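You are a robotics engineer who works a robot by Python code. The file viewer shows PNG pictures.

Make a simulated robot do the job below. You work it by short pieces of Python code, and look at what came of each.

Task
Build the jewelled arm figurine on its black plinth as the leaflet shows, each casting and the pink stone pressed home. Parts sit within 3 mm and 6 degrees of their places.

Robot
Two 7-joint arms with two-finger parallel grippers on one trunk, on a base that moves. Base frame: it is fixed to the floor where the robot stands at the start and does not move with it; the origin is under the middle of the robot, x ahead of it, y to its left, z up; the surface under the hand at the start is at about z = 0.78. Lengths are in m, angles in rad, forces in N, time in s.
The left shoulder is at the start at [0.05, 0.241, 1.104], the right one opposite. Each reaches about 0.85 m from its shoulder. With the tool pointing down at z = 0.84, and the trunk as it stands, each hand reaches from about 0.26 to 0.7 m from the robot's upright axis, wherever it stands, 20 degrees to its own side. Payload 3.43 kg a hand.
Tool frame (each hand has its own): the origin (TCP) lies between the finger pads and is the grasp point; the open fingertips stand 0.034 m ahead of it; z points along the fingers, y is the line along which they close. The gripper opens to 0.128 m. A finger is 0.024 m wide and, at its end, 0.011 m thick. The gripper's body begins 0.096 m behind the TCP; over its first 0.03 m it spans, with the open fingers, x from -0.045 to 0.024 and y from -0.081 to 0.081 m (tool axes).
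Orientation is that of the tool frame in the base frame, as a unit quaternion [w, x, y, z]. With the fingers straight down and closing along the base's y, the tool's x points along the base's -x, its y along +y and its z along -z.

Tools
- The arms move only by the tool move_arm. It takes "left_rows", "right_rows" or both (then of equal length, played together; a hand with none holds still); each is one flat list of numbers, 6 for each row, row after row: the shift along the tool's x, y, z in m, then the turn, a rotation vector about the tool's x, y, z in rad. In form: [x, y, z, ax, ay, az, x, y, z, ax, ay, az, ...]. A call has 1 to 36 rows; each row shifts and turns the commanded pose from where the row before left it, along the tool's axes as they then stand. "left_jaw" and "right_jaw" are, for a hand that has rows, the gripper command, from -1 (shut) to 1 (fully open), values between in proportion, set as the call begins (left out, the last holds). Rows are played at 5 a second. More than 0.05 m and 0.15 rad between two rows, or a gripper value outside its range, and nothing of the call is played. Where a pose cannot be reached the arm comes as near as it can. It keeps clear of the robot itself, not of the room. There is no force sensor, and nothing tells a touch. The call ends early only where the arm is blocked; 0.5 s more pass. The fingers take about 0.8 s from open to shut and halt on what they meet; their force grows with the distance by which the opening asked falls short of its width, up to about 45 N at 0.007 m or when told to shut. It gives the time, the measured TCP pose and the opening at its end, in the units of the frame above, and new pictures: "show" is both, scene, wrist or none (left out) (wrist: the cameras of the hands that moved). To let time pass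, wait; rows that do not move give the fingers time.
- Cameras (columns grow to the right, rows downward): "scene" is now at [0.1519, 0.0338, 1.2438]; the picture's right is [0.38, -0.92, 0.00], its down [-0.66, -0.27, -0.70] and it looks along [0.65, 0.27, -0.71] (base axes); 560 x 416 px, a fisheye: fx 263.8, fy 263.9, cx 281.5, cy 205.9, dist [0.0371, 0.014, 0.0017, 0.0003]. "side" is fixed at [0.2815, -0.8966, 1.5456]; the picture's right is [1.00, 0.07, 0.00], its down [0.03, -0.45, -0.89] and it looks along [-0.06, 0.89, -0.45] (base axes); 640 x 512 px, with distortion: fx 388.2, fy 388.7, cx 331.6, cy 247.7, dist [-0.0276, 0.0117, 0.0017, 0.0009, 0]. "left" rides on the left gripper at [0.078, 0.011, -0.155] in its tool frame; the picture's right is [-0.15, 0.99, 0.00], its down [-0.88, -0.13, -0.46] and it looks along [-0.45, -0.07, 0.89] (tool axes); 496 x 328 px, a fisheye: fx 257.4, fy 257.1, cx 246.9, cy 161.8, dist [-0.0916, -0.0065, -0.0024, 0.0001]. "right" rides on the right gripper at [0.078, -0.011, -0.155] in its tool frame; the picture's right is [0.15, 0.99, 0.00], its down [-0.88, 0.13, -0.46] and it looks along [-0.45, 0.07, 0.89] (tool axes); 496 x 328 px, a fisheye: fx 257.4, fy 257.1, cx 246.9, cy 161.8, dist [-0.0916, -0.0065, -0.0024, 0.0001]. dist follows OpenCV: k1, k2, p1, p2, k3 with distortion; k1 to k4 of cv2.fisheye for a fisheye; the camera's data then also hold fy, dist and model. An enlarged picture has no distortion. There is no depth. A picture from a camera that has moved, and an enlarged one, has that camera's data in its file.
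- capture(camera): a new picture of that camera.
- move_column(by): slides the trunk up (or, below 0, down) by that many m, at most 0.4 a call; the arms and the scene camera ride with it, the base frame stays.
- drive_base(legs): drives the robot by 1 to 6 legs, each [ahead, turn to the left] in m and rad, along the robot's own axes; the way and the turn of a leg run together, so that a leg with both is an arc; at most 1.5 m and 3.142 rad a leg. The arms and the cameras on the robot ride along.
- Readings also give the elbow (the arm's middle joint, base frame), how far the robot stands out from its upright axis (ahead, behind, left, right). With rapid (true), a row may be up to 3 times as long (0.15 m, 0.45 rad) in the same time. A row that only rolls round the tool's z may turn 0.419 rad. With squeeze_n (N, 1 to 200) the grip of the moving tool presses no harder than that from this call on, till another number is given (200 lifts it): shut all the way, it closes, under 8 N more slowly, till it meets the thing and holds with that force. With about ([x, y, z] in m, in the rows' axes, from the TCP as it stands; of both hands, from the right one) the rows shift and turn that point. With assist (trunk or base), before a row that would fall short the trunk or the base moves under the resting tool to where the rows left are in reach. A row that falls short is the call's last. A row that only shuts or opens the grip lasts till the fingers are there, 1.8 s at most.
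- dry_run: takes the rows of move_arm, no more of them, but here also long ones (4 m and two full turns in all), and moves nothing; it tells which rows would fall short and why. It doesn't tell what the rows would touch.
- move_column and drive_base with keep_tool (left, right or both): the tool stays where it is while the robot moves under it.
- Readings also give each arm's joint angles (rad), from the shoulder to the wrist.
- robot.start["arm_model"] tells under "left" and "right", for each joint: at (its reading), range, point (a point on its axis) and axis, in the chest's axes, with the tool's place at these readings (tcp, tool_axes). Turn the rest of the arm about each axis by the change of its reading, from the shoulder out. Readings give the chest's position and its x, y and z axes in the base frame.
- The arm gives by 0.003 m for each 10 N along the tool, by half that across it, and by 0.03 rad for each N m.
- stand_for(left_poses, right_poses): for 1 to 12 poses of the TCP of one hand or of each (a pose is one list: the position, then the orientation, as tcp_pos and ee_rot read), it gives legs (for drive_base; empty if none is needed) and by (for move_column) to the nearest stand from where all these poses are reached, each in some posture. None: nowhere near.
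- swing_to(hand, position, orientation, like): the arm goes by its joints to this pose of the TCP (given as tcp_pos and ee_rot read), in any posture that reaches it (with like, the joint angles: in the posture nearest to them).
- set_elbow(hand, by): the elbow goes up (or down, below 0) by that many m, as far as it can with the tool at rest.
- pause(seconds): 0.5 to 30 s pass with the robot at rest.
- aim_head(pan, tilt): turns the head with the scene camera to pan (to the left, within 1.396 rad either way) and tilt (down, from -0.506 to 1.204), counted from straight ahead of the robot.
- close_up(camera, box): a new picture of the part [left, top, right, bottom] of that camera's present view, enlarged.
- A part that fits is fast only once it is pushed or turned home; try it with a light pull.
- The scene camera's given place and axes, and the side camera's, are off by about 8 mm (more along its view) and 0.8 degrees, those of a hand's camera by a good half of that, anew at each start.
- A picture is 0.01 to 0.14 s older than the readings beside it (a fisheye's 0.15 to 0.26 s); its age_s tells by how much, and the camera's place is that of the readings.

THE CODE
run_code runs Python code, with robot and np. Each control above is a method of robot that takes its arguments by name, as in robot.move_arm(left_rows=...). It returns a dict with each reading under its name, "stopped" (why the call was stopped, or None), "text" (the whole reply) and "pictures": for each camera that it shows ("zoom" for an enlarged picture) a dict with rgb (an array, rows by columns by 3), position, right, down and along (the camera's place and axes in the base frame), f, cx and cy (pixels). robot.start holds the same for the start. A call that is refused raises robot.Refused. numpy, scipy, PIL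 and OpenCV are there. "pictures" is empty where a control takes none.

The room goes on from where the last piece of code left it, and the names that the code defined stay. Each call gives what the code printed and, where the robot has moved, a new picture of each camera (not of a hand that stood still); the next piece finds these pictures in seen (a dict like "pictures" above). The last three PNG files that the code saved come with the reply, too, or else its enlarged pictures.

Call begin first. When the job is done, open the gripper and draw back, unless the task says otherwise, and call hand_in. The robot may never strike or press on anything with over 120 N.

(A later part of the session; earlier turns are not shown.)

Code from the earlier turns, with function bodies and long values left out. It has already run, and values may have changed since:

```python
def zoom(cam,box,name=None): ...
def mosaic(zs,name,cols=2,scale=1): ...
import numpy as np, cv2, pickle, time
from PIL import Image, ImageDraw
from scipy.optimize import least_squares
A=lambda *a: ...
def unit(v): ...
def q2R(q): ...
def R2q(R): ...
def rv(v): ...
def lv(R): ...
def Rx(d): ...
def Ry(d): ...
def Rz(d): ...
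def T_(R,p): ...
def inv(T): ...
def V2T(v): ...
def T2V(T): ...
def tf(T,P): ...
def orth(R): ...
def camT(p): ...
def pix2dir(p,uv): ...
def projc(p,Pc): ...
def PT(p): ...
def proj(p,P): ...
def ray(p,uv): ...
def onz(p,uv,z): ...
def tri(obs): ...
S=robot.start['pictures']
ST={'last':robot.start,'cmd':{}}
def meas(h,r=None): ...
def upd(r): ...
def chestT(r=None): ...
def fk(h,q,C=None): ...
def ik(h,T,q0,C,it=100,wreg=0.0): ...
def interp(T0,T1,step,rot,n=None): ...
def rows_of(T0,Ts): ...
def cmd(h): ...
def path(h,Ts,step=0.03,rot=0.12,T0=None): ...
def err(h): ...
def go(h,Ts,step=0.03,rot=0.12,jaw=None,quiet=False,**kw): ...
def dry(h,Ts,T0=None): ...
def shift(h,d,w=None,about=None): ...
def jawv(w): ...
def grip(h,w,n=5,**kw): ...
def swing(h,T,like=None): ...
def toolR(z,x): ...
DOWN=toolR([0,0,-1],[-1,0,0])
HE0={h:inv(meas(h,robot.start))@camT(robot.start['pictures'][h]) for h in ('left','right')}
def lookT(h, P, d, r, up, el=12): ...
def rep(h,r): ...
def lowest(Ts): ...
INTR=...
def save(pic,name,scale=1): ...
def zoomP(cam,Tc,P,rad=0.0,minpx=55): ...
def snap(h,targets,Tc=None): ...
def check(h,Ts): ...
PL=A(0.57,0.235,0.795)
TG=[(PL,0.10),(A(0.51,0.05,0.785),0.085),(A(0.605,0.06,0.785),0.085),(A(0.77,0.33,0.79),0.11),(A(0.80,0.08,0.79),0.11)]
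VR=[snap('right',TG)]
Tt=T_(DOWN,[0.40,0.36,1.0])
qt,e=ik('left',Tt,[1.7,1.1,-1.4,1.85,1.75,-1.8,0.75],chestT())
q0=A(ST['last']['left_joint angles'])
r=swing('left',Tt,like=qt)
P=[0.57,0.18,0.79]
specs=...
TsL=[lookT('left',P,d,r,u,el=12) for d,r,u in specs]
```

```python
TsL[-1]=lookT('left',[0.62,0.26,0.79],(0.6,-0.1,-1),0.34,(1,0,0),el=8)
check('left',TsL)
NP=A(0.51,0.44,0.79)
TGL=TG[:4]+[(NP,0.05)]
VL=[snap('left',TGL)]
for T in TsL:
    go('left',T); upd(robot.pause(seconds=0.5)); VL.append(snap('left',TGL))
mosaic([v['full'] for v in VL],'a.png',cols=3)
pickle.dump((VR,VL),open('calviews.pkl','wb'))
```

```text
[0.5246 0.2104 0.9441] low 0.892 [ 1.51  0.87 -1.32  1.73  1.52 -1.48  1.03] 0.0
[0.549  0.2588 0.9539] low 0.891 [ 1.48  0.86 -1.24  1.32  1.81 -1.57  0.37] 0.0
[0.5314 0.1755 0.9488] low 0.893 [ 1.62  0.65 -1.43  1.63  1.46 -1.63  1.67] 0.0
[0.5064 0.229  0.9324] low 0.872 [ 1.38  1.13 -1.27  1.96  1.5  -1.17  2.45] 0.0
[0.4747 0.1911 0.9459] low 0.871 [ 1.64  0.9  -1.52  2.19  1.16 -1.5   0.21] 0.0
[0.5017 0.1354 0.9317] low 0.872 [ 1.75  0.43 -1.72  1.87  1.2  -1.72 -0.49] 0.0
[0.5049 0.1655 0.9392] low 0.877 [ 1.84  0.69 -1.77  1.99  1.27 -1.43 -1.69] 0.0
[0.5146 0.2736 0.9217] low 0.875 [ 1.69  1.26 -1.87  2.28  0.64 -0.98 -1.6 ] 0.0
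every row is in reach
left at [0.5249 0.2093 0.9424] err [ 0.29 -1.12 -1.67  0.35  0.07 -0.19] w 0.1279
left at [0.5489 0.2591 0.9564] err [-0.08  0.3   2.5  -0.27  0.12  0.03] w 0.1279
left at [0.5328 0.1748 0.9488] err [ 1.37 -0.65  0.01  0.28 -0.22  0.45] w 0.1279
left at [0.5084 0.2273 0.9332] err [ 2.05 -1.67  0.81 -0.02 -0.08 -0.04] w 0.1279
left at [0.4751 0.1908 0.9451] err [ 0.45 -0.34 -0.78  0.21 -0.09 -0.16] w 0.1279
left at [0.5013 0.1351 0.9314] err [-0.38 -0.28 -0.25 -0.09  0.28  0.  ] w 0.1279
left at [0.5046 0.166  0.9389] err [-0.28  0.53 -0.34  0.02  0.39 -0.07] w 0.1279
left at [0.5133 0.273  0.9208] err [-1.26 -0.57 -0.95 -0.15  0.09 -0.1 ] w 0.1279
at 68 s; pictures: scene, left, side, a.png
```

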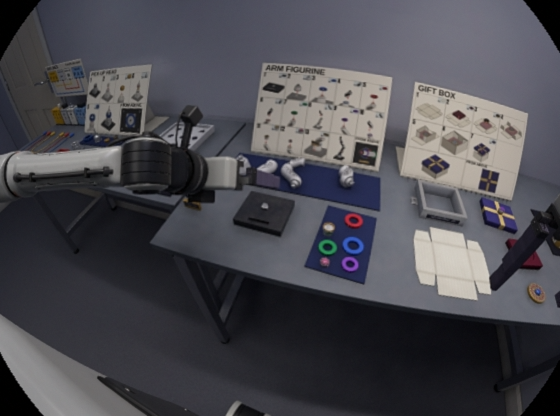

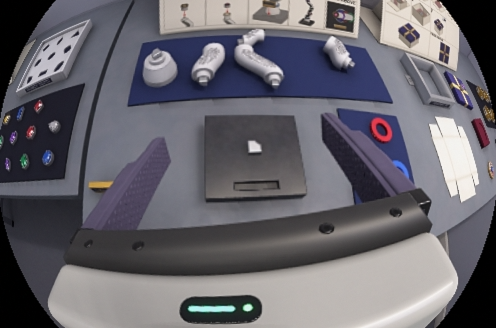

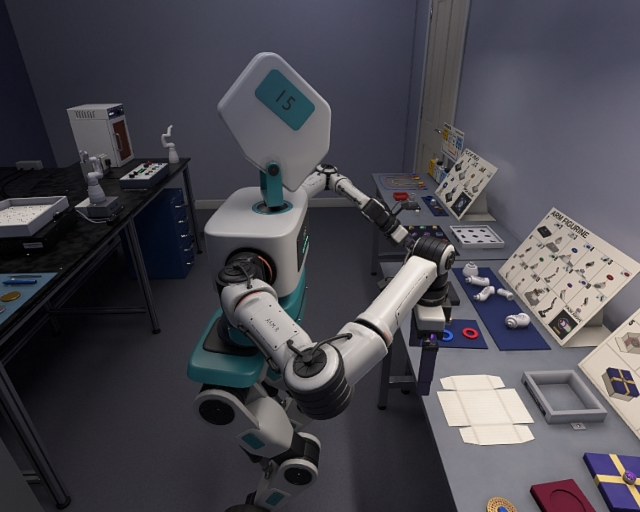

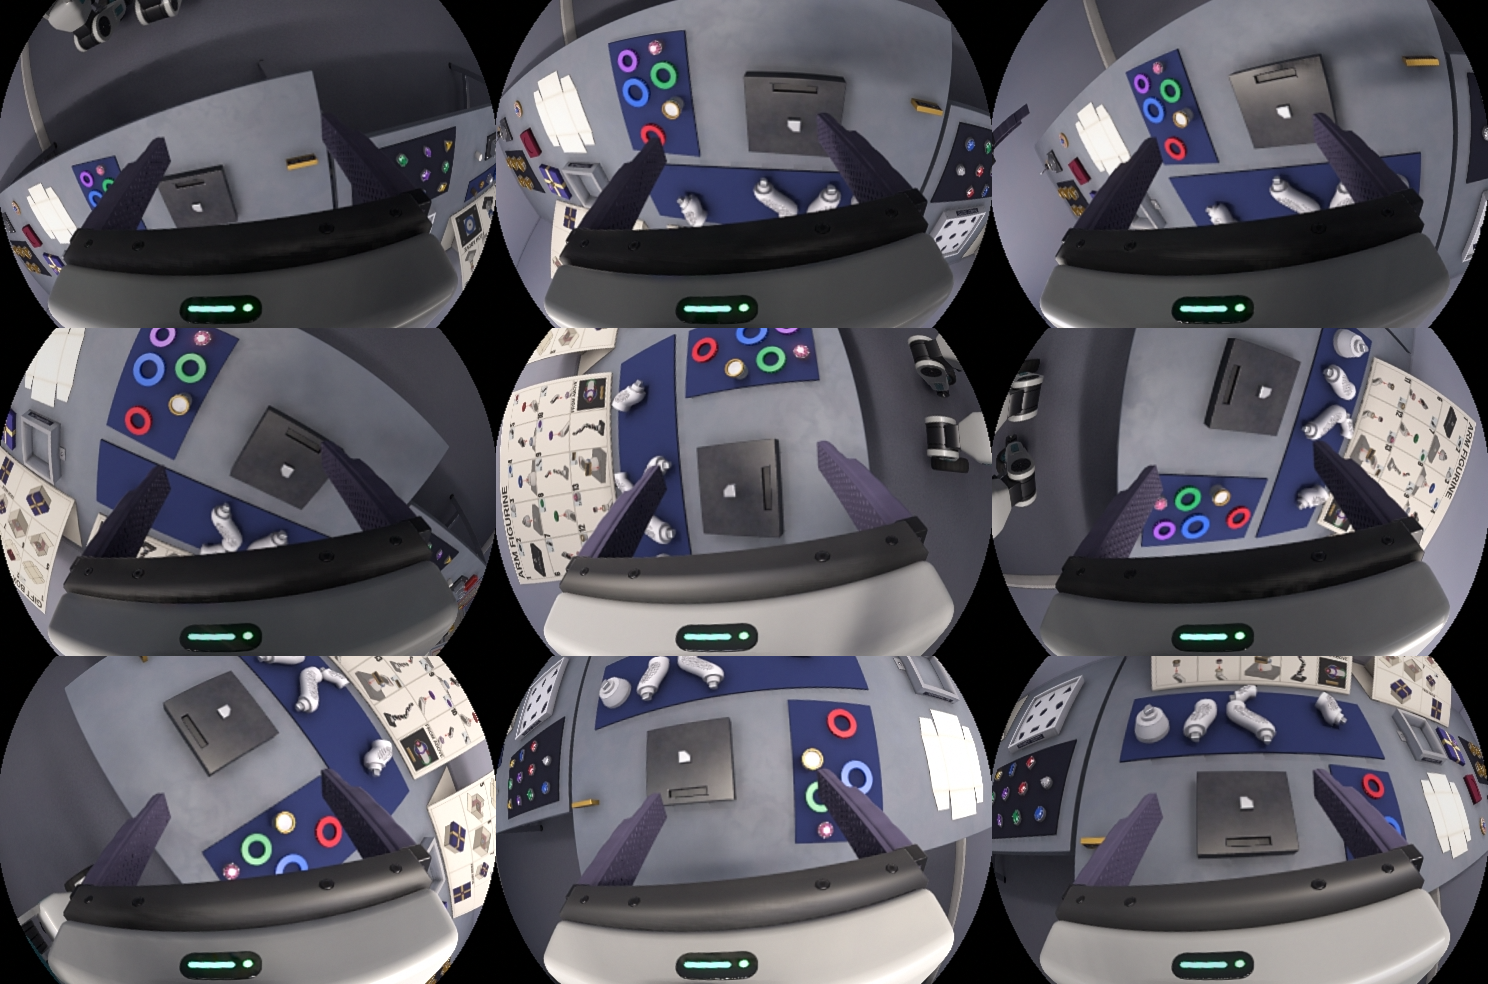

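```python
cR=[dict(purple=(194,64),blue=(200,104),green=(243,82),red=(215,159),stone=(239,49),cup=(254,121),peg=(370,127)),
dict(purple=(699,87),blue=(707,118),green=(742,90),red=(720,154),stone=(739,65),cup=(753,119),peg=(831,94)),
dict(purple=(1212,61),blue=(1206,101),green=(1245,85),red=(1205,154),stone=(1252,56),cup=(1248,120),peg=(1316,127)),
dict(purple=(180,423),blue=(205,455),green=(231,417),red=(242,492),stone=(211,391),cup=(259,446),peg=(363,400)),
dict(purple=(690,485),blue=(736,482),green=(715,437),red=(797,472),stone=(678,439),cup=(756,427)),
dict(purple=(1207,478),blue=(1247,465),green=(1216,441),red=(1297,445),stone=(1187,450),cup=(1245,423),peg=(1222,378)),
dict(purple=(252,818),blue=(274,789),green=(231,779),red=(298,750),stone=(212,802),cup=(247,749),peg=(177,704)),
dict(purple=(791,812),blue=(786,769),green=(745,790),red=(773,714),stone=(749,825),cup=(733,752),peg=(627,760)),
dict(purple=(1295,758),blue=(1261,736),green=(1257,779),red=(1212,716),stone=(1283,797),cup=(1224,768),peg=(1181,840))]
cL=[dict(purple=(86,179),peg=(197,208)),
dict(purple=(627,60),blue=(635,92),green=(663,75),stone=(655,47),cup=(671,110),peg=(794,126)),
dict(purple=(1141,83),blue=(1153,110),green=(1170,90),red=(1175,148),stone=(1158,68),cup=(1181,119),peg=(1283,112)),
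dict(blue=(148,369),green=(191,367),red=(138,420),stone=(202,338),cup=(179,405),peg=(287,471)),
dict(red=(704,349),green=(771,358),stone=(802,351),cup=(735,368),peg=(729,491)),
dict(purple=(1164,530),blue=(1196,526),green=(1188,499),red=(1239,517),cup=(1222,497),stone=(1161,504),peg=(1265,392)),
dict(green=(256,849),red=(329,831),cup=(285,822),stone=(232,872),peg=(224,711)),
dict(red=(842,722),blue=(857,777),cup=(812,759),stone=(825,830),peg=(684,756)),
dict(red=(1374,786),peg=(1246,802))]
names=['purple','blue','green','red','stone','cup','peg']
obs=[]
for h,V,C in(('right',VR,cR),('left',VL,cL)):
    for i,(v,c) in enumerate(zip(V,C)):
        for n,uv in c.items(): obs.append((h,v,names.index(n),A(uv)-[496*(i%3)+.5,328*(i//3)+.5]))
def f(x):
    H={'right':HE0['right']@V2T(x[:6]),'left':HE0['left']@V2T(x[6:12])}; X=x[12:].reshape(-1,3)
    return np.concatenate([projc(INTR[h],tf(inv(v['meas']@H[h]),X[k]))[0]-uv for h,v,k,uv in obs])
x0=np.r_[np.zeros(12),np.tile([0.55,0.08,0.79],7)]
s=least_squares(f,x0,loss='soft_l1'); print(s.x[:6],s.x[6:12],np.std(s.fun))
LM=dict(zip(names,s.x[12:].reshape(-1,3))); print(LM)
HE={'right':HE0['right']@V2T(s.x[:6]),'left':HE0['left']@V2T(s.x[6:12])}
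def setT(v,T):
    v['T']=T
    for t in v['tiles']+[v['full']]: t['T']=T
for v in VR+VL: setT(v,v['meas']@HE[v['cam']])
print('mat1',onz(VR[0]['full'],[(162,41),(270,34),(269,176),(178,182)],0.782))
print('mat2',onz(VL[8]['full'],[(128,105),(142,42),(358,42),(393,103)],0.782))
print('plinth',onz(VL[8]['full'],[(204,115),(296,115),(307,195),(204,198)],0.80))
mosaic([VL[8]['tiles'][0],VL[4]['tiles'][0],VL[8]['tiles'][3],VR[4]['tiles'][1]],'a.png',scale=1.3)
```

```text
[ 0.0021  0.0013 -0.0014  0.0026 -0.0019  0.0015] [ 0.0028  0.0032 -0.0033 -0.      0.0042  0.0066] 0.8136552039850086
{'purple': array([0.4987, 0.0192, 0.7932]), 'blue': array([0.5513, 0.024 , 0.7922]), 'green': array([0.525 , 0.0765, 0.7931]), 'red': array([0.6289, 0.0387, 0.7921]), 'stone': array([0.4829, 0.0711, 0.7967]), 'cup': array([0.5716, 0.0884, 0.805 ]), 'peg': array([0.5777, 0.2502, 0.8085])}
mat1 [[ 0.4671 -0.0202  0.782 ]
 [ 0.4656  0.1105  0.782 ]
 [ 0.6698  0.1154  0.782 ]
 [ 0.672  -0.0202  0.782 ]]
mat2 [[ 0.6544  0.4352  0.782 ]
 [ 0.8064  0.4526  0.782 ]
 [ 0.8655  0.0039  0.782 ]
 [ 0.6979 -0.0247  0.782 ]]
plinth [[0.6241 0.3126 0.8   ]
 [0.6316 0.1886 0.8   ]
 [0.5189 0.1847 0.8   ]
 [0.5134 0.3059 0.8   ]]
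at 68 s; pictures: a.png
```

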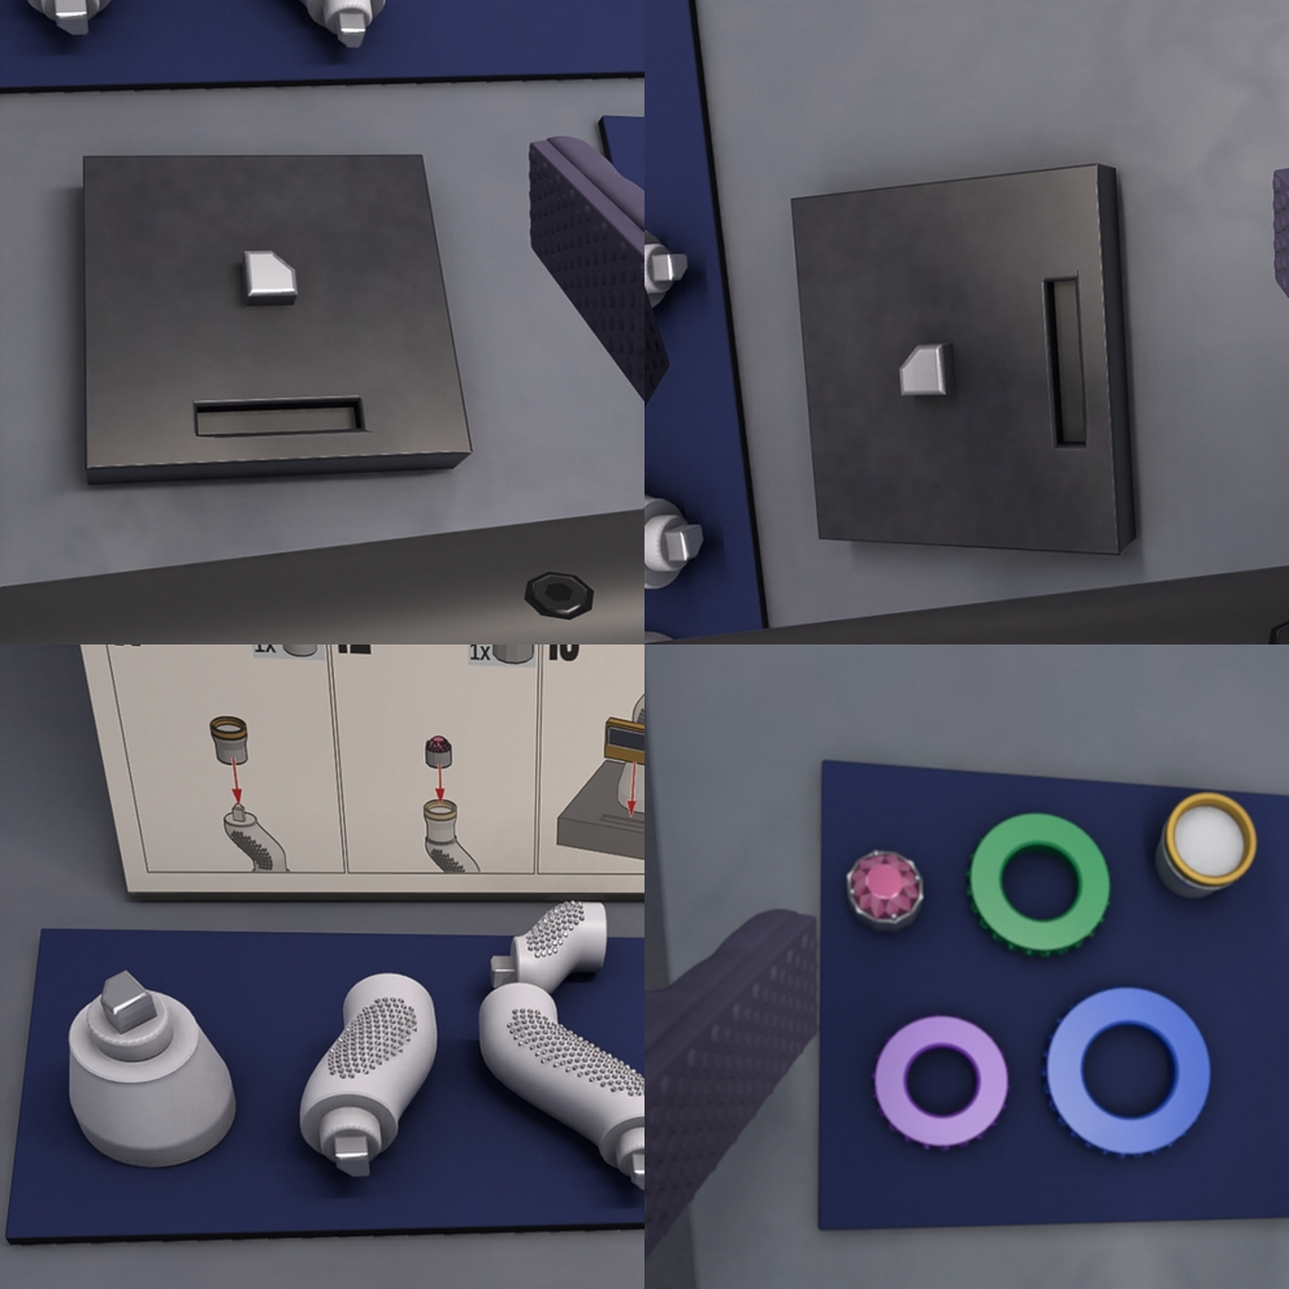

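```python
lib4 = r'''
from scipy.ndimage import map_coordinates, gaussian_filter1d
def raybox(o,X,lo,hi):
    d=X-o
    with np.errstate(divide='ignore',invalid='ignore'):
        t1=(A(lo)-o)/d; t2=(A(hi)-o)/d
    tn=np.minimum(t1,t2).max(1); tx=np.maximum(t1,t2).min(1)
    return (tn<tx)&(tx>0)&(tn<0.999)
def gripocc(Tt,w,o,X,m=0.003,own=True):
    Ti=inv(Tt); o=tf(Ti,o); X=tf(Ti,X); oc=np.zeros(len(X),bool)
    B=[([-.012-m,w/2-m*.5,-.04],[.012+m,w/2+.016+m,.034+m]),([-.012-m,-w/2-.016-m,-.04],[.012+m,-w/2+m*.5,.034+m]),
       ([-.014-m,w/2-m*.5,-.1],[.014+m,w/2+.022+m,-.04]),([-.014-m,-w/2-.022-m,-.1],[.014+m,-w/2+m*.5,-.04]),([-.05,-.09,-.2],[.026+m,.09,-.096+m])]
    if not own: B+=[([.03,-.035,-.19],[.1,.035,-.135]),([-.05,-.05,-.3],[.05,.05,-.2])]
    for lo,hi in B: oc|=raybox(o,X,lo,hi)
    return oc
def E_(X,Tn,Out,vis,pol,w=1.0):
    n=len(X); b=lambda a,s: np.broadcast_to(a,s)
    return [X,b(Tn,(n,3)),b(Out,(n,3)),b(vis,(n,)),b(pol,(n,)),b(w,(n,))]
def Ecat(L): return [np.concatenate([e[i] for e in L]) for i in range(6)]
def Etf(T,E): R=T[:3,:3]; return [tf(T,E[0]),E[1]@R.T,E[2]@R.T]+list(E[3:])
def seg(a,b,n,out,vis,pol,e=0.08,w=1.0):
    s=np.linspace(e,1-e,n)[:,None]; a=A(a);b=A(b); return E_(a+(b-a)*s,unit(b-a),A(out),vis,pol,w)
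def circ(c,r,n,vis=True,pol=1,w=1.0):
    t=np.arange(n)*2*np.pi/n; u=np.c_[np.cos(t),np.sin(t),0*t]; X=A(c)+r*u
    return E_(X,np.c_[-u[:,1],u[:,0],0*t],u,vis(X,u) if callable(vis) else vis,pol,w)
def prism(poly,z0,z1,o,n=14,pol=-1,inner=0,bottom=True,vert=True,w=1.0):
    # convex ccw polygon; silhouette edges get pol, inner top edges are used with weight inner
    L=[];poly=A(poly);m=len(poly);fv=[];N=[]
    for i in range(m):
        a=poly[i];b=poly[(i+1)%m]; t=unit(b-a); nn=A(t[1],-t[0],0); N.append(nn); fv.append(np.dot(nn[:2],o[:2]-a)>0)
    for i in range(m):
        a=poly[i];b=poly[(i+1)%m]
        L.append(seg([*a,z1],[*b,z1],n,N[i],(not fv[i]) or inner>0,pol if not fv[i] else 0,w=w*(1 if not fv[i] else inner)))
        if bottom: L.append(seg([*a,z0],[*b,z0],n,N[i],fv[i],pol,w=w))
        if vert: L.append(seg([*a,z0],[*a,z1],4,unit(N[i]+N[i-1]),fv[i]!=fv[i-1],pol,e=.2,w=w))
    return Ecat(L)
def rect(a,b): return [(-a/2,-b/2),(a/2,-b/2),(a/2,b/2),(-a/2,b/2)]
def T2d(x,y,z,yaw): return T_(rv([0,0,yaw]),[x,y,z])
def gray(t):
    if 'g' not in t: t['g']=t['rgb'].astype(np.float32)
    return t['g']
def measure(v,T,E,rad,minc=3.0):
    X,Tn,Out,vis,pol,w=E; o=T[:3,3]; ok=vis.copy()
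    for oc in v.get('occ',[]): ok&=~oc(o,X)
    Ti=inv(T); Xc=tf(Ti,X); ok&=Xc[:,2]>0.02; z=np.maximum(Xc[:,2:3],1e-3); n0=Xc[:,:2]/z
    Xt=tf(Ti,X+1e-4*Tn); tg=Xt[:,:2]/np.maximum(Xt[:,2:3],1e-3)-n0; ln=np.linalg.norm(tg,axis=1); ok&=ln*z[:,0]>0.15e-4; tg/=ln[:,None]+1e-15
    nr=np.c_[tg[:,1],-tg[:,0]]; Xo=tf(Ti,X+1e-4*Out); sg=np.sign(((Xo[:,:2]/np.maximum(Xo[:,2:3],1e-3)-n0)*nr).sum(1)); nr*=np.where(sg==0,1,sg)[:,None]
    # gain: normalised units per metre
    Xd=np.linalg.norm(Xc,axis=1); gain=np.sqrt(1+((n0*nr).sum(1))**2)/z[:,0]
    best=np.full(len(X),-1);bf=np.zeros(len(X))
    for k,t in enumerate(v['tiles']):
        uv=n0*t['f']+[t['cx'],t['cy']]; H,W=t['rgb'].shape[:2]; m=np.minimum(rad*gain*t['f'],40)+6
        ins=ok&(uv[:,0]>m)&(uv[:,1]>m)&(uv[:,0]<W-m)&(uv[:,1]<H-m)&(t['f']>bf); best[ins]=k; bf[ins]=t['f']
    I=[];D=[];C=[];F=[]
    for k,t in enumerate(v['tiles']):
        ii=np.where(best==k)[0]
        if not len(ii): continue
        uv=n0[ii]*t['f']+[t['cx'],t['cy']]; rp=np.clip(rad*gain[ii]*t['f'],2.5,40); K=int(rp.max())+5; s=np.arange(-K,K+.1,.5)
        Pp=uv[:,None,None,:]+s[None,:,None,None]*nr[ii][:,None,None,:]+np.array([-2.,-1,0,1,2])[None,None,:,None]*tg[ii][:,None,None,:]
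        g=gray(t); pr=np.stack([map_coordinates(g[...,c],[Pp[...,1],Pp[...,0]],order=1,mode='nearest').mean(2) for c in range(3)],-1)
        d=gaussian_filter1d(pr,1.6,axis=1,order=1)*2; mag=np.linalg.norm(d,axis=2)/1.732; lum=-d.sum(2)
        p=pol[ii][:,None]; mag=np.where((p==0)|(lum*p>0),mag,0); dark=pr.max(2).min(1)<1.0
        pk=np.zeros_like(mag,bool); pk[:,1:-1]=(mag[:,1:-1]>mag[:,:-2])&(mag[:,1:-1]>=mag[:,2:])
        sc=np.where(pk&(np.abs(s)[None]<=rp[:,None]),mag*np.exp(-0.5*(s[None]/(rp[:,None]*0.9))**2),0)
        j=np.clip(sc.argmax(1),1,len(s)-2); r=np.arange(len(ii)); a,b,c=mag[r,j-1],mag[r,j],mag[r,j+1]
        off=s[j]+0.25*(a-c)/np.minimum(a-2*b+c,-1e-6); good=(sc[r,j]>0)&(b>minc)
        I.append(ii[good]); D.append(((n0[ii]*nr[ii]).sum(1)+off/t['f'])[good]); C.append(b[good]); F.append(np.full(good.sum(),t['f']))
    if not I: return None
    I=np.concatenate(I);D=np.concatenate(D);C=np.concatenate(C);F=np.concatenate(F)
    if len(I)==0: return None
    sig=np.hypot(0.6/F,0.00008*gain[I])*np.sqrt(1+(6/C)**2)/w[I]
    return dict(I=I,n=nr[I],d=D,sig=sig,gain=gain[I])
def eres(T,X,m):
    Xc=tf(inv(T),X[m['I']]); return ((Xc[:,:2]/Xc[:,2:3]*m['n']).sum(1)-m['d'])/m['sig']
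def gn(Pm,free,blocks,it=4,c=1.5):
    # blocks: (fun(Pm), keys, robust); free: {key: index list or None}
    idx={};n=0
    for k,ii in free.items():
        ii=list(range(len(Pm[k]))) if ii is None else list(ii); idx[k]=(ii,n); n+=len(ii)
    for _ in range(it):
        H=np.zeros((n,n));g=np.zeros(n)
        for f,keys,rob in blocks:
            r=f(Pm); cols=[];J=[]
            for k in keys:
                if k not in idx: continue
                ii,o=idx[k]
                for a,i in enumerate(ii):
                    Pm[k][i]+=1e-6; J.append((f(Pm)-r)/1e-6); Pm[k][i]-=1e-6; cols.append(o+a)
            if not cols: continue
            J=np.array(J).T; w=1/(1+(r/(c*rob))**2) if rob else np.ones(len(r))
            H[np.ix_(cols,cols)]+=J.T@(J*w[:,None]); g[cols]+=J.T@(w*r)
        H+=np.eye(n)*1e2; dx=-np.linalg.solve(H,g)
        for k,(ii,o) in idx.items(): Pm[k][ii]+=dx[o:o+len(ii)]
        if np.abs(dx).max()<2e-6: break
    sd=np.sqrt(np.diag(np.linalg.inv(H))); return {k:sd[o:o+len(ii)] for k,(ii,o) in idx.items()}
def fit(Pm,free,pairs,priors=(),rads=(0.003,0.0015,0.0007,0.0005),verbose=True,minc=3.0,it=3):
    # pairs: (view, Tfun(Pm), tkeys, model(Pm,o), mkeys)
    for rad in rads:
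        blocks=[(f,k,0) for f,k in priors]; ms=[]
        for v,Tf,tk,mod,mk in pairs:
            T=Tf(Pm); o=T[:3,3].copy(); m=measure(v,T,mod(Pm,o),rad,minc); ms.append(m)
            if m is None: continue
            blocks.append(((lambda P,Tf=Tf,mod=mod,m=m,o=o: eres(Tf(P),mod(P,o)[0],m)),list(tk)+list(mk),max(1,rad/0.0006)))
        sd=gn(Pm,free,blocks,it=it)
    rr=[]
    for (v,Tf,tk,mod,mk),m in zip(pairs,ms):
        if m is not None:
            T=Tf(Pm); rr.append(eres(T,mod(Pm,T[:3,3])[0],m)*m['sig']/m['gain']*1000)
    r=np.concatenate(rr)
    if verbose: print('edges',len(r),'median |res| mm %.3f'%np.median(np.abs(r)),'within .25mm %.2f'%(np.abs(r)<.25).mean())
    return sd
def overlay(t,T,Es,scale=1,crop=None,occ=()):
    im=Image.fromarray(t['rgb']); x0=y0=0
    p={k:t[k] for k in t if k in('f','fy','cx','cy','dist','model')}; p['T']=T
    if crop is not None:
        uv=proj(p,crop[0])[0]; h=int(crop[1]*t['f']/tf(inv(T),crop[0])[2]); x0=int(uv[0])-h;y0=int(uv[1])-h; im=im.crop((x0,y0,x0+2*h,y0+2*h)); scale=scale/(2*h)
    im=im.resize((int(round(im.width*scale)),int(round(im.height*scale))),Image.BICUBIC); d=ImageDraw.Draw(im)
    for E,col in zip(Es,['red','lime','yellow','cyan','magenta','orange']*9):
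        X=E[0][E[3]] if isinstance(E,list) else np.atleast_2d(E)
        for oc in occ:
            if len(X): X=X[~oc(T[:3,3],X)]
        if len(X)==0: continue
        for u,w in (proj(p,X)-[x0,y0]+.5)*scale-.5: d.ellipse([u-1,w-1,u+1,w+1],fill=col)
    return im
'''
open('lib4.py','w').write(lib4); exec(lib4)
lib5 = r'''
def m_plinth(P,o):
    x,y,yaw=P['pl']; a,b,zt=P['pld']; T=T2d(x,y,0,yaw); return Etf(T,prism(rect(a,b),P['tab'][0],zt,tf(inv(T),o),n=20,inner=0.0))
def m_mat(k):
    def m(P,o):
        x,y,yaw,a,b=P[k]; T=T2d(x,y,0,yaw); return Etf(T,prism(rect(a,b),P['tab'][0],P['tab'][1],tf(inv(T),o),n=24 if k=='mat1' else 40,vert=False))
    return m
def m_ring(k):
    return lambda P,o: circ(P[k][:3],P[k][3],40)
'''
open('lib5.py','w').write(lib5); exec(lib5)
PM={'tab':A(0.781,0.784),'pl':A(0.572,0.248,0.05),'pld':A(0.11,0.12,0.80),'mat1':A(0.5686,0.046,0.0,0.204,0.133),'mat2':A(0.756,0.217,0.11,0.16,0.455)}
for k,r in dict(purple=.0185,blue=.024,green=.0205,red=.022).items(): PM[k]=np.r_[LM[k],r]
for v in VR+VL: v['occ']=[lambda o,X,Tt=v['meas']:gripocc(Tt,0.128,o,X)]
MODS={'pl':(m_plinth,['pl','pld','tab']),'mat1':(m_mat('mat1'),['mat1','tab']),'mat2':(m_mat('mat2'),['mat2','tab'])}
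for k in ['purple','blue','green','red']: MODS[k]=(m_ring(k),[k])
def show(items,name,mods,P,scale=1,cols=3):
    mosaic([overlay(v['tiles'][i],v['T'],[m(P,v['T'][:3,3]) for m in mods],scale,occ=v.get('occ',())) for v,i in items],name,cols=cols)
show([(VL[8],0),(VL[4],0),(VR[4],1),(VR[5],2),(VL[8],3),(VR[5],4)],'a.png',[m for m,k in MODS.values()],PM)
```

```text
at 68 s; pictures: a.png
```

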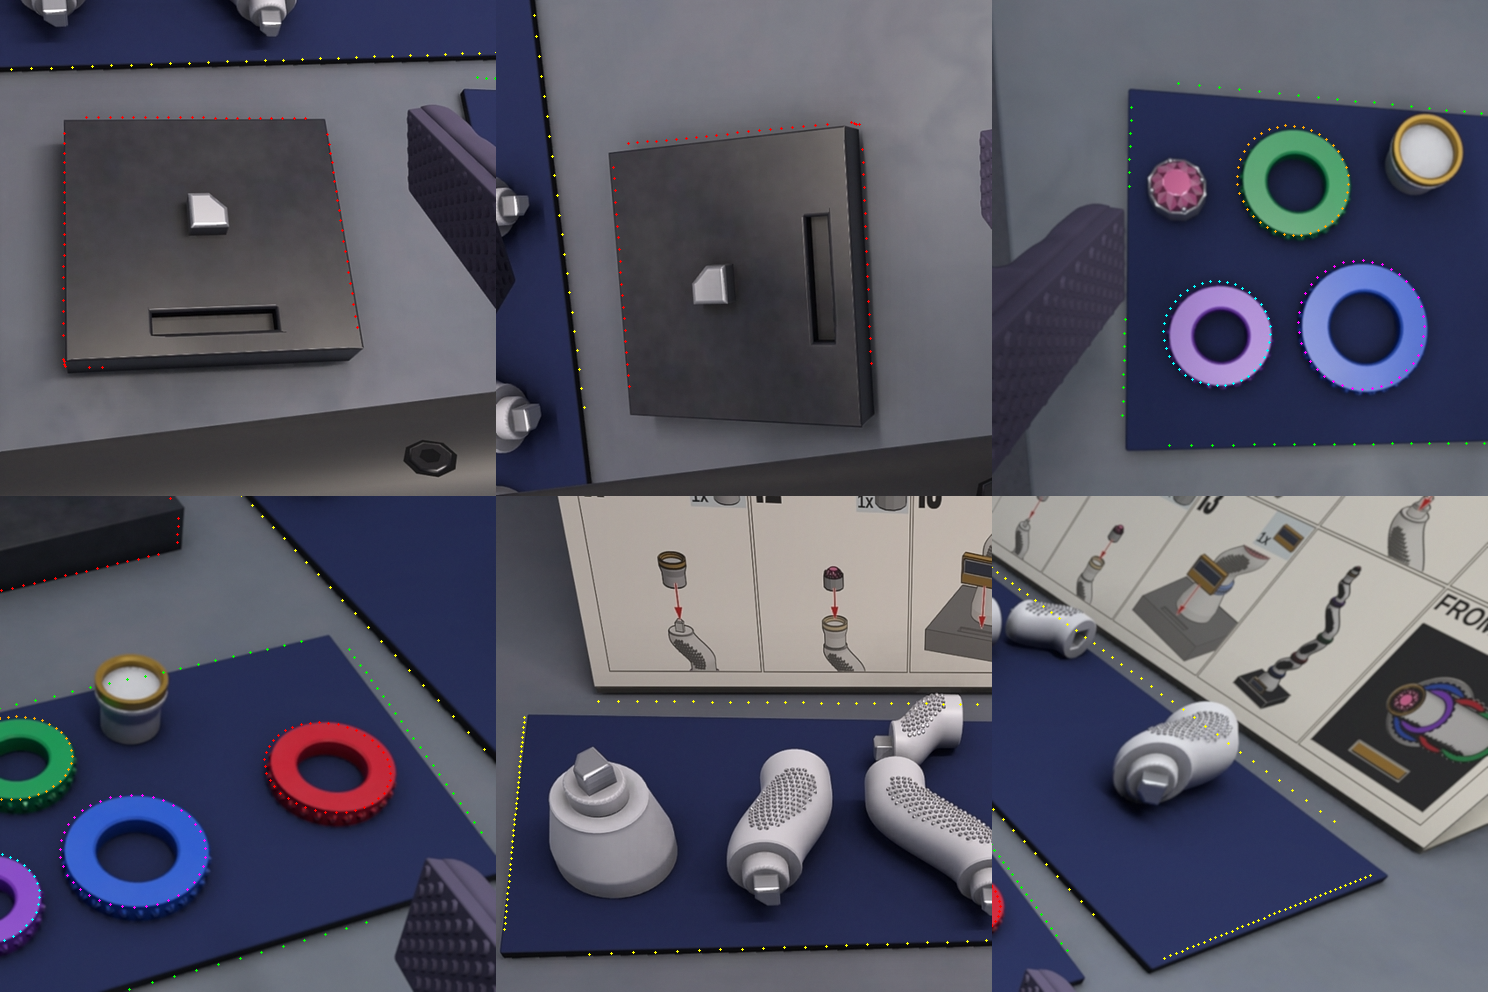

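```python
PM['mat2']=A(0.7515,0.216,0.11,0.15,0.46)
HEc={h:HE[h].copy() for h in HE}
PM['he_left']=np.zeros(6);PM['he_right']=np.zeros(6)
VV=VR+VL
def allmod(keys):
    return (lambda P,o: Ecat([MODS[k][0](P,o) for k in keys])), sorted({x for k in keys for x in MODS[k][1]})
pairs=[];priors=[]
SG=A(.0007,.0007,.0007,.0015,.0015,.0015)
for i,v in enumerate(VV):
    k='v%d'%i; PM[k]=np.zeros(6); h=v['cam']
    Tf=lambda P,v=v,k=k,h=h: v['meas']@V2T(P[k])@HEc[h]@V2T(P['he_'+h])
    v['Tf']=Tf
    for mk in MODS: pairs.append((v,Tf,[k,'he_'+h],MODS[mk][0],MODS[mk][1]))
    priors.append((lambda P,k=k:P[k]/SG,[k]))
t=time.time()
fit(PM,{k:None for k in ['pl','pld','mat1','mat2','purple','blue','green','red']},pairs,rads=(0.006,0.004),it=2,minc=5); print(time.time()-t)
sd=fit(PM,{k:None for k in PM},pairs,priors,rads=(0.003,0.0015,0.0008,0.0005),it=2); print(time.time()-t)
for k in PM: print(k,(PM[k]*1000).round(2),(sd[k]*1000).round(2) if not k.startswith('v') else '')
for v in VV: setT(v,v['Tf'](PM))
show([(VL[8],0),(VL[4],0),(VR[4],1),(VR[5],2),(VL[8],3),(VR[5],4)],'a.png',[m for m,k in MODS.values()],PM)
```

```text
edges 6217 median |res| mm 1.059 within .25mm 0.14
5.527554750442505
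edges 6295 median |res| mm 0.046 within .25mm 0.96
16.98468828201294
tab [781.23 785.27] [0.51 0.51]
pl [572.09 249.53  63.8 ] [0.28 0.28 0.79]
pld [111.94 120.28 800.81] [0.24 0.26 0.53]
mat1 [566.15  46.41  19.5  200.58 130.12] [0.27 0.31 0.72 0.44 0.28]
mat2 [750.92 215.3   99.4  150.1  460.9 ] [0.43 0.29 0.76 0.34 1.  ]
purple [499.13  19.75 793.84  17.5 ] [0.34 0.36 0.52 0.04]
blue [551.18  24.08 793.74  23.51] [0.28 0.35 0.52 0.05]
green [525.33  76.7  793.8   19.5 ] [0.3  0.26 0.52 0.04]
red [628.86  38.69 793.71  21.56] [0.27 0.33 0.52 0.05]
he_left [-0.8   1.25  0.67  8.07 -0.74  0.4 ] [0.27 0.34 1.07 0.56 0.57 0.79]
he_right [-0.43 -0.54  1.5   3.5  -1.74  0.41] [0.26 0.36 1.1  0.52 0.53 0.78]
v0 [ 0.23  0.22  0.35  1.47  0.9  -1.66] 
v1 [-0.35 -0.47  0.39  0.19 -0.37 -0.56] 
v2 [ 1.05  0.91 -0.91 -1.92 -0.37  1.86] 
v3 [ 0.09  1.06 -0.82  2.32 -1.62 -1.44] 
v4 [-0.61 -0.07  0.12 -1.55  1.84  0.54] 
v5 [-0.65 -0.17 -0.24 -1.13  0.4   1.68] 
v6 [-0.2  -0.33  0.53 -0.3   0.48  0.24] 
v7 [-0.41 -0.67 -0.2   0.89 -0.84 -1.42] 
v8 [ 0.85 -0.48  0.77  0.04 -0.42  0.76] 
v9 [-0.01 -0.22 -0.54  0.94 -0.08  1.06] 
v10 [ 0.28  0.25 -0.14 -1.32 -1.07 -3.54] 
v11 [ 0.3  -0.42  0.65  0.48 -0.03 -0.9 ] 
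v12 [ 0.15 -0.54 -0.42  0.66  0.18  1.65] 
v13 [-0.72  0.64 -0.15  0.94 -0.62 -0.86] 
v14 [-0.44  0.33 -0.49 -1.22  0.38  1.21] 
v15 [-0.34 -0.02  0.42 -0.57  0.81  0.79] 
v16 [ 0.32  0.6  -0.03 -0.68  0.49  1.91] 
v17 [ 0.45 -0.63  0.71  0.77 -0.05 -1.34]
at 68 s; pictures: a.png
```

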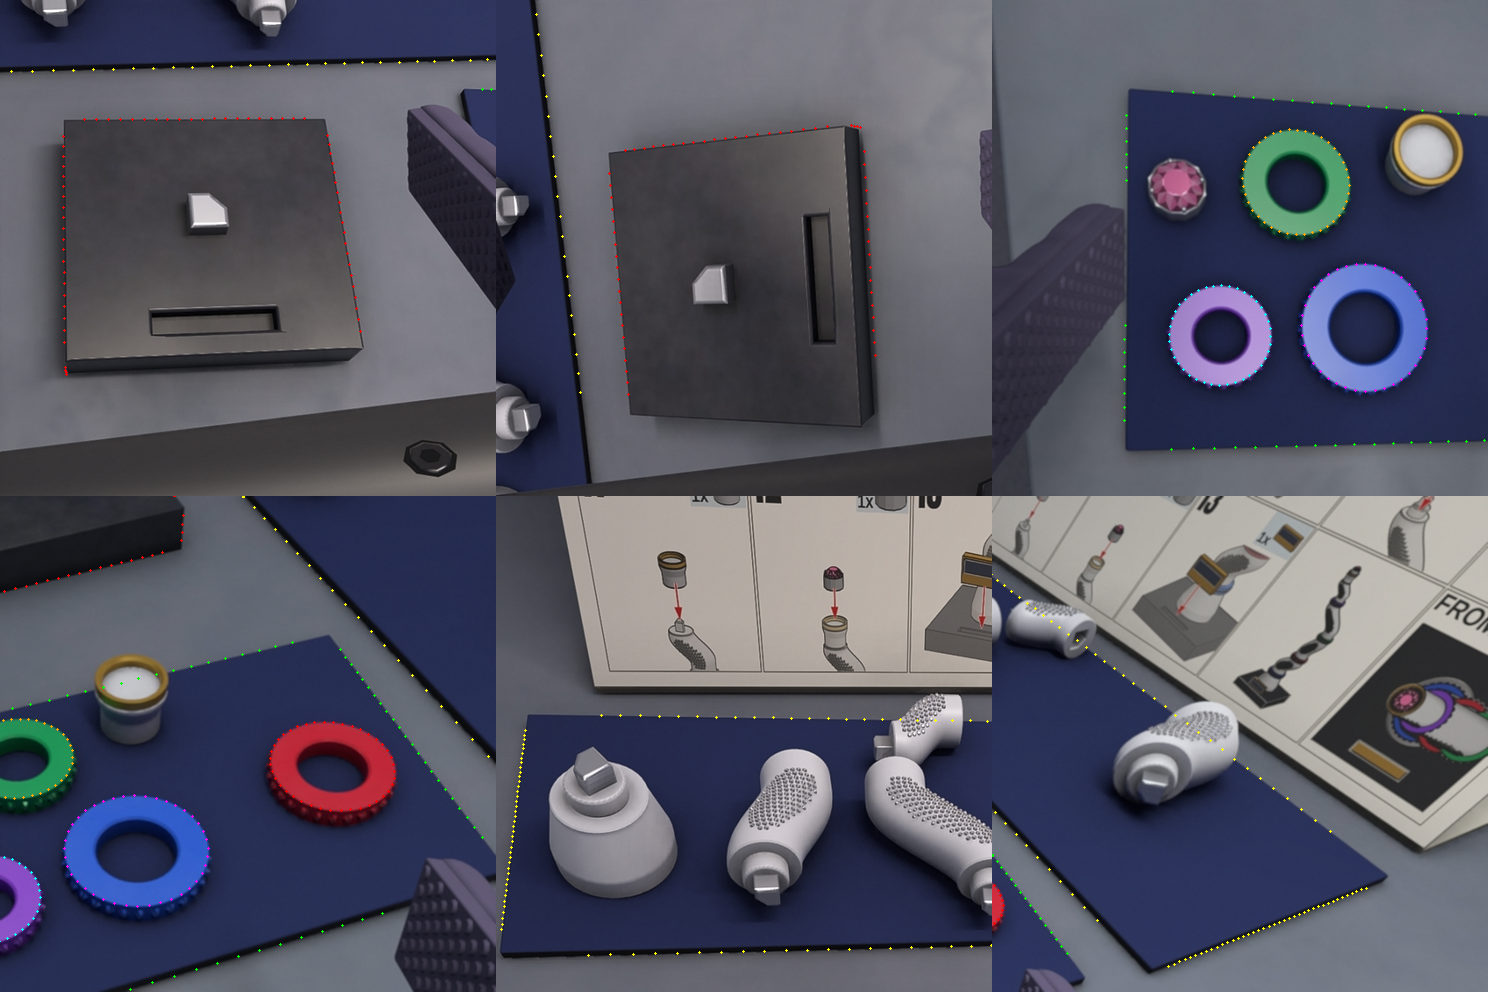

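```python
for h,V in(('right',VR),('left',VL)):
    for src in('meas','fk','cmd','rep'):
        def f(x): 
            out=[]
            for v in V:
                B=v[src] if src!='rep' else v['rep']@inv(HE0[h])
                Tt=v['T']@inv(HEc[h]@V2T(x[:6])); Bc=B.copy()
                if src in('cmd','fk'): c=T_(np.eye(3),[.5,.1,.95]); Bc=c@V2T(x[6:12])@inv(c)@B
                out.append(np.r_[Tt[:3,3]-Bc[:3,3],0.3*lv(Tt[:3,:3]@Bc[:3,:3].T)])
            return np.r_[np.concatenate(out),x[6:]*0.01]
        s=least_squares(f,np.zeros(12)); r=s.fun[:-6].reshape(-1,6)*1000
        print(h,src,'he',(s.x[:6]*1000).round(1),'E',(s.x[6:]*1000).round(1),'rms',np.sqrt((r**2).mean(0)).round(2))
        if src=='cmd': print((r*[1,1,1,1/.3,1/.3,1/.3]).round(2))
```

```text
right meas he [-0.4 -0.5  1.5  3.5 -1.7  0.4] E [0. 0. 0. 0. 0. 0.] rms [0.58 0.49 0.64 0.44 0.21 0.38]
right fk he [-1.2 -0.3  0.6  3.6 -2.2  1.9] E [ 0.7  0.5 -0.5 -0.8 -0.7  1.6] rms [0.45 0.52 0.5  0.31 0.31 0.29]
right cmd he [-0.9  0.2  1.3  5.  -1.5  2.4] E [-0.2  0.2 -2.3 -1.  -1.3  4.9] rms [0.92 0.82 0.52 0.6  0.66 0.47]
[[ 0.73  0.38  0.38 -0.12  1.94  0.15]
 [ 0.38  0.84 -0.16 -0.17 -1.98  0.52]
 [ 1.78 -0.97  0.17  2.51  2.61 -0.28]
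 [-0.92  1.39 -0.56 -1.87 -3.95 -2.4 ]
 [-0.49 -0.89 -0.31  2.91  2.23  0.08]
 [-1.56  0.64  1.16 -2.07 -0.69  0.53]
 [ 0.29  0.08  0.15 -0.85 -2.55  0.77]
 [ 0.13 -0.56 -0.63  3.01  1.12  3.25]
 [-0.34 -0.89 -0.21 -1.92  0.66 -2.04]]
right rep he [-1.9 -0.7  4.3  3.1  1.2 -0.5] E [0. 0. 0. 0. 0. 0.] rms [0.42 1.11 0.84 0.46 0.35 0.3 ]
left meas he [-0.8  1.2  0.7  8.1 -0.7  0.4] E [0. 0. 0. 0. 0. 0.] rms [0.4  0.47 0.43 0.22 0.14 0.53]
left fk he [-0.6  1.   1.1  7.7 -1.1  0.1] E [ 0.1 -0.1  0.3 -0.4  0.6 -0. ] rms [0.76 0.41 0.57 0.42 0.23 0.42]
left cmd he [-1.2  1.1  0.4  6.  -1.3 -0.6] E [ 0.4 -0.4 -0.4  1.2  1.  -0.4] rms [0.55 0.36 0.92 0.6  0.63 0.49]
[[ 0.05  0.65  0.68  1.15  4.79 -1.35]
 [-0.5  -0.14 -2.09 -1.31 -0.77 -0.32]
 [-0.71  0.05  1.5  -3.11  0.76  0.99]
 [ 0.93  0.1   0.51  3.76 -2.94  2.  ]
 [ 0.42 -0.65  0.21 -0.83 -1.34 -3.39]
 [ 0.72  0.27  0.08  2.19 -1.53 -0.68]
 [-0.16 -0.18 -0.16 -1.76 -0.04 -0.24]
 [-0.19 -0.33 -0.3  -0.47  1.49  2.1 ]
 [-0.56  0.23 -0.43 -0.88 -0.97  0.79]]
left rep he [-0.3  1.1  0.4  4.3 -1.9 -2.3] E [0. 0. 0. 0. 0. 0.] rms [0.67 0.46 0.41 0.16 0.45 0.44]
at 68 s; pictures: none, as the robot has not moved
```

```python
HE={h:HEc[h]@V2T(PM['he_'+h]) for h in HEc}
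lib6 = r'''
SG=A(.0006,.0006,.0006,.0015,.0015,.0015)
def view(h,targets):
    # hand camera view: pose prior from readings
    r=ST['last']; Tt=meas(h); F=fk(h,r[h+'_joint angles'],chestT())[0]; Tt=Tt@V2T(0.4*T2V(inv(Tt)@F))
    v=snap(h,targets,Tt@HE[h]); v['tool0']=Tt; v['w']=r[h+'_width']
    o_='left' if h=='right' else 'right'; To=meas(o_); wo=r[o_+'_width']
    v['occ']=[lambda o,X:gripocc(v['T']@inv(HE[h]),v['w'],o,X),lambda o,X:gripocc(To,wo,o,X,own=False)]
    return v
def fview(cam,targets,minpx=50):
    full=robot.capture(camera=cam)['pictures'][cam]; Tc=camT(full)@HE['scene'] if cam=='scene' else HE['side'].copy(); full['T']=Tc
    tiles=[zoomP(cam,Tc,P,rad,minpx) for P,rad in targets]; r=ST['last']
    v=dict(cam=cam,T=Tc,full=full,tiles=[t for t in tiles if t is not None],rep=camT(full))
    v['occ']=[(lambda o,X,T=meas(h),w=r[h+'_width']:gripocc(T,w,o,X,own=False)) for h in('left','right')]
    return v
def vterm(v,k,Pm,sg=None):
    # returns pose function and prior of a view, registered under key k
    Pm[k]=np.zeros(6); h=v['cam']
    if h in('left','right'):
        T0=v['T']@inv(HE[h]); Tf=lambda P: T0@V2T(P[k])@HE[h]; off=T2V(inv(v['tool0'])@T0); s=SG if sg is None else sg
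    else:
        T0=v['T'].copy(); Tf=lambda P: T0@V2T(P[k]); off=np.zeros(6); s=(A(.002,.002,.002,.004,.004,.004) if h=='scene' else A(.0003,.0003,.0003,.0003,.0003,.0003)) if sg is None else sg
    return Tf,((lambda P:(P[k]+off)/s),[k])
def solve(views,keys,free={},extra=[],priors=[],rads=(0.003,0.0015,0.0007,0.0005),sg=None,verbose=True,fixviews=False,minc=3.0):
    pairs=[];pr=list(priors);fr=dict(free);Tfs=[]
    for i,v in enumerate(views):
        k='_v%d'%i; Tf,p=vterm(v,k,PM,sg); Tfs.append(Tf)
        if not fixviews: pr.append(p); fr[k]=None
        for mk in keys:
            if mk not in v.get('skip',()): pairs.append((v,Tf,[k],MODS[mk][0],MODS[mk][1]))
    sd=fit(PM,fr,pairs,pr,rads=rads,verbose=verbose,minc=minc)
    for i,(v,Tf) in enumerate(zip(views,Tfs)):
        setT(v,Tf(PM))
        if verbose and not fixviews:
            if 'tool0' in v: print(' view',i,v['cam'],'vs reading',(T2V(inv(v['tool0'])@v['T']@inv(HE[v['cam']]))*1000).round(1),'sd',(sd['_v%d'%i]*1000).round(2))
            else: print(' view',i,v['cam'],(PM['_v%d'%i]*1000).round(1),'sd',(sd['_v%d'%i]*1000).round(2))
    if verbose:
        for k in free: print(' ',k,(PM[k]*1000).round(2),'sd',(sd[k]*1000).round(2))
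    return sd
def anchor(v): ST['cmd'][v['cam']]=v['T']@inv(HE[v['cam']])
def showv(items,name,keys,size=480,cols=3,crop=None):
    ims=[]
    for it in items:
        v,i=it[:2]; c=it[2] if len(it)>2 else crop; t=v['tiles'][i]
        ims.append(overlay(t,v['T'],[MODS[k][0](PM,v['T'][:3,3]) for k in keys],size if c is not None else size/t['rgb'].shape[1],crop=c,occ=v.get('occ',())))
    mosaic(ims,name,cols=min(cols,len(ims)))
'''
open('lib6.py','w').write(lib6); exec(lib6)
MAP=['pl','mat1','mat2','purple','blue','green','red']
for v in VV: v['tool0']=v['meas']
HE['scene']=np.eye(4); HE['side']=camT(S['side'])
vs=fview('side',TG); vc=fview('scene',TG)
for v in (vs,vc):
    # coarse start from the peg and the rings
    pass
showv([(vs,0),(vs,1),(vs,4),(vc,0),(vc,1),(vc,4)],'a.png',MAP,size=400)
v1=view('left',[(PL,0.10),(LM['peg'],0.02),(A(0.715,0.39,0.81),0.05),(A(0.77,0.30,0.79),0.07)])
solve([v1],MAP)
mosaic(v1['tiles'][1:3],'b.png',scale=1.4)
```

```text
edges 137 median |res| mm 0.029 within .25mm 0.88
 view 0 left vs reading [ 0.2 -0.6  0.9  1.1 -1.  -0.4] sd [0.12 0.13 0.16 0.59 0.48 0.5 ]
at 68 s; pictures: a.png, b.png
```

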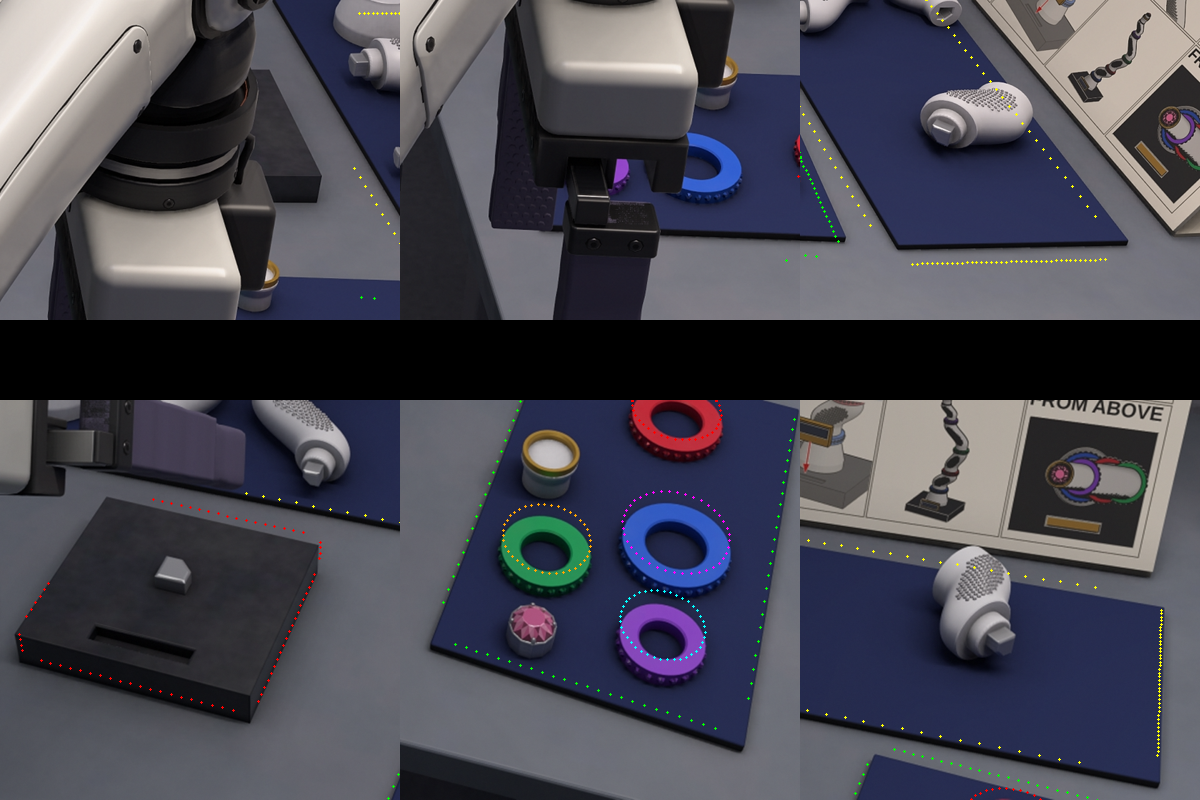

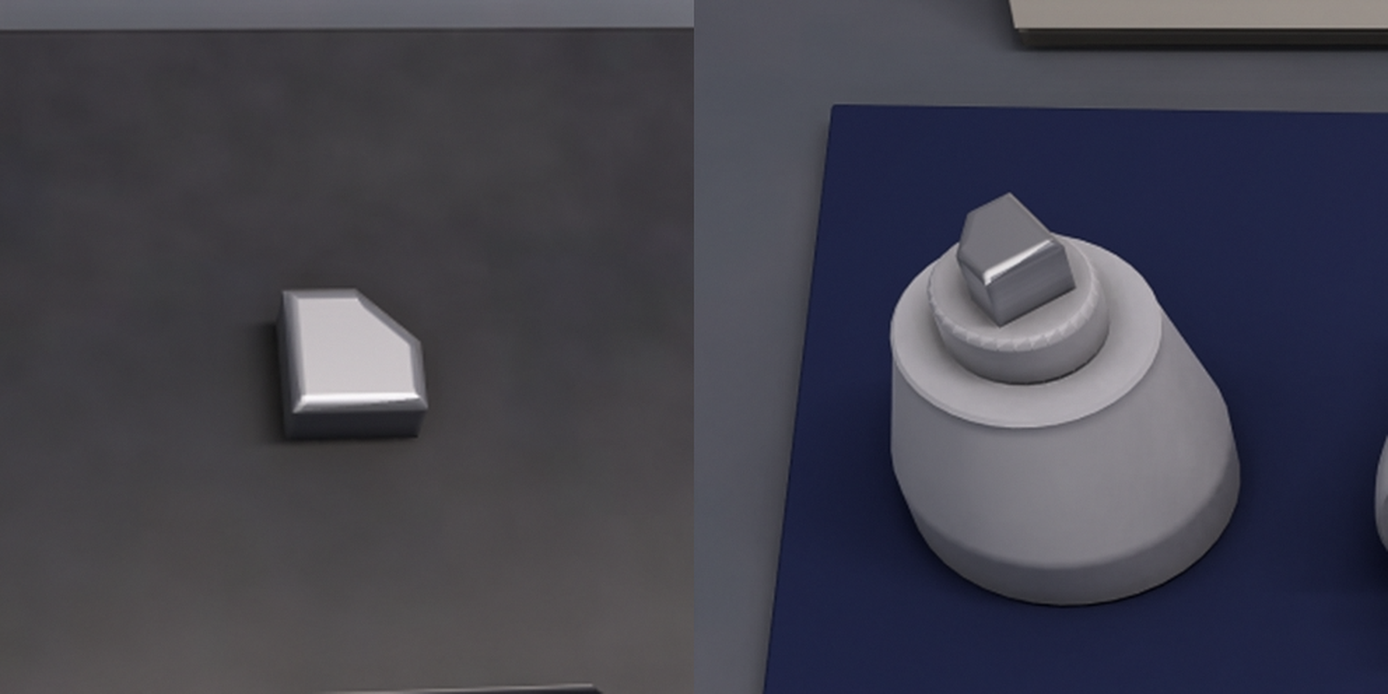

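```python
solve([vc],MAP,rads=(0.012,0.008,0.004,0.002,0.001,0.0006),sg=A(.01,.01,.01,.02,.02,.02),minc=4)
HE['scene']=inv(vc['rep'])@vc['T']; print(T2V(HE['scene']))
anchor(v1)
Tp=[T_(Rz(170)@DOWN,[0.47,0.30,0.97]),T_(Rz(85)@DOWN,[0.45,0.30,0.97]),T_(DOWN,[0.45,0.30,0.97])]
check('left',Tp)
```

```text
edges 418 median |res| mm 0.068 within .25mm 0.98
 view 0 scene [ 2.1 -2.7  7.2  2.3 -0.5 -3.3] sd [0.16 0.18 0.13 0.26 0.26 0.2 ]
[ 0.0021 -0.0027  0.0072  0.0023 -0.0005 -0.0033]
[0.47 0.3  0.97] low 0.882 [ 1.9   0.96 -1.7   1.68  1.78 -1.69 -2.59] 0.0
[0.45 0.3  0.97] low 0.936 [ 1.6   0.81 -1.25  2.3   1.65 -1.98 -2.97] 0.1908
[0.45 0.3  0.97] low 0.936 [ 2.94 -0.37 -2.54  2.48  0.54 -0.01 -2.97] 0.291
left hand would fall short: row 2, 3 (row 2: joint 7 at its end (1 is at the shoulder); short by 0.014 m and 1.03 rad; another posture of the arm reaches the last pose; with assist the robot looks for a place from which the rows are in reach)
at 68 s; pictures: scene, side
```

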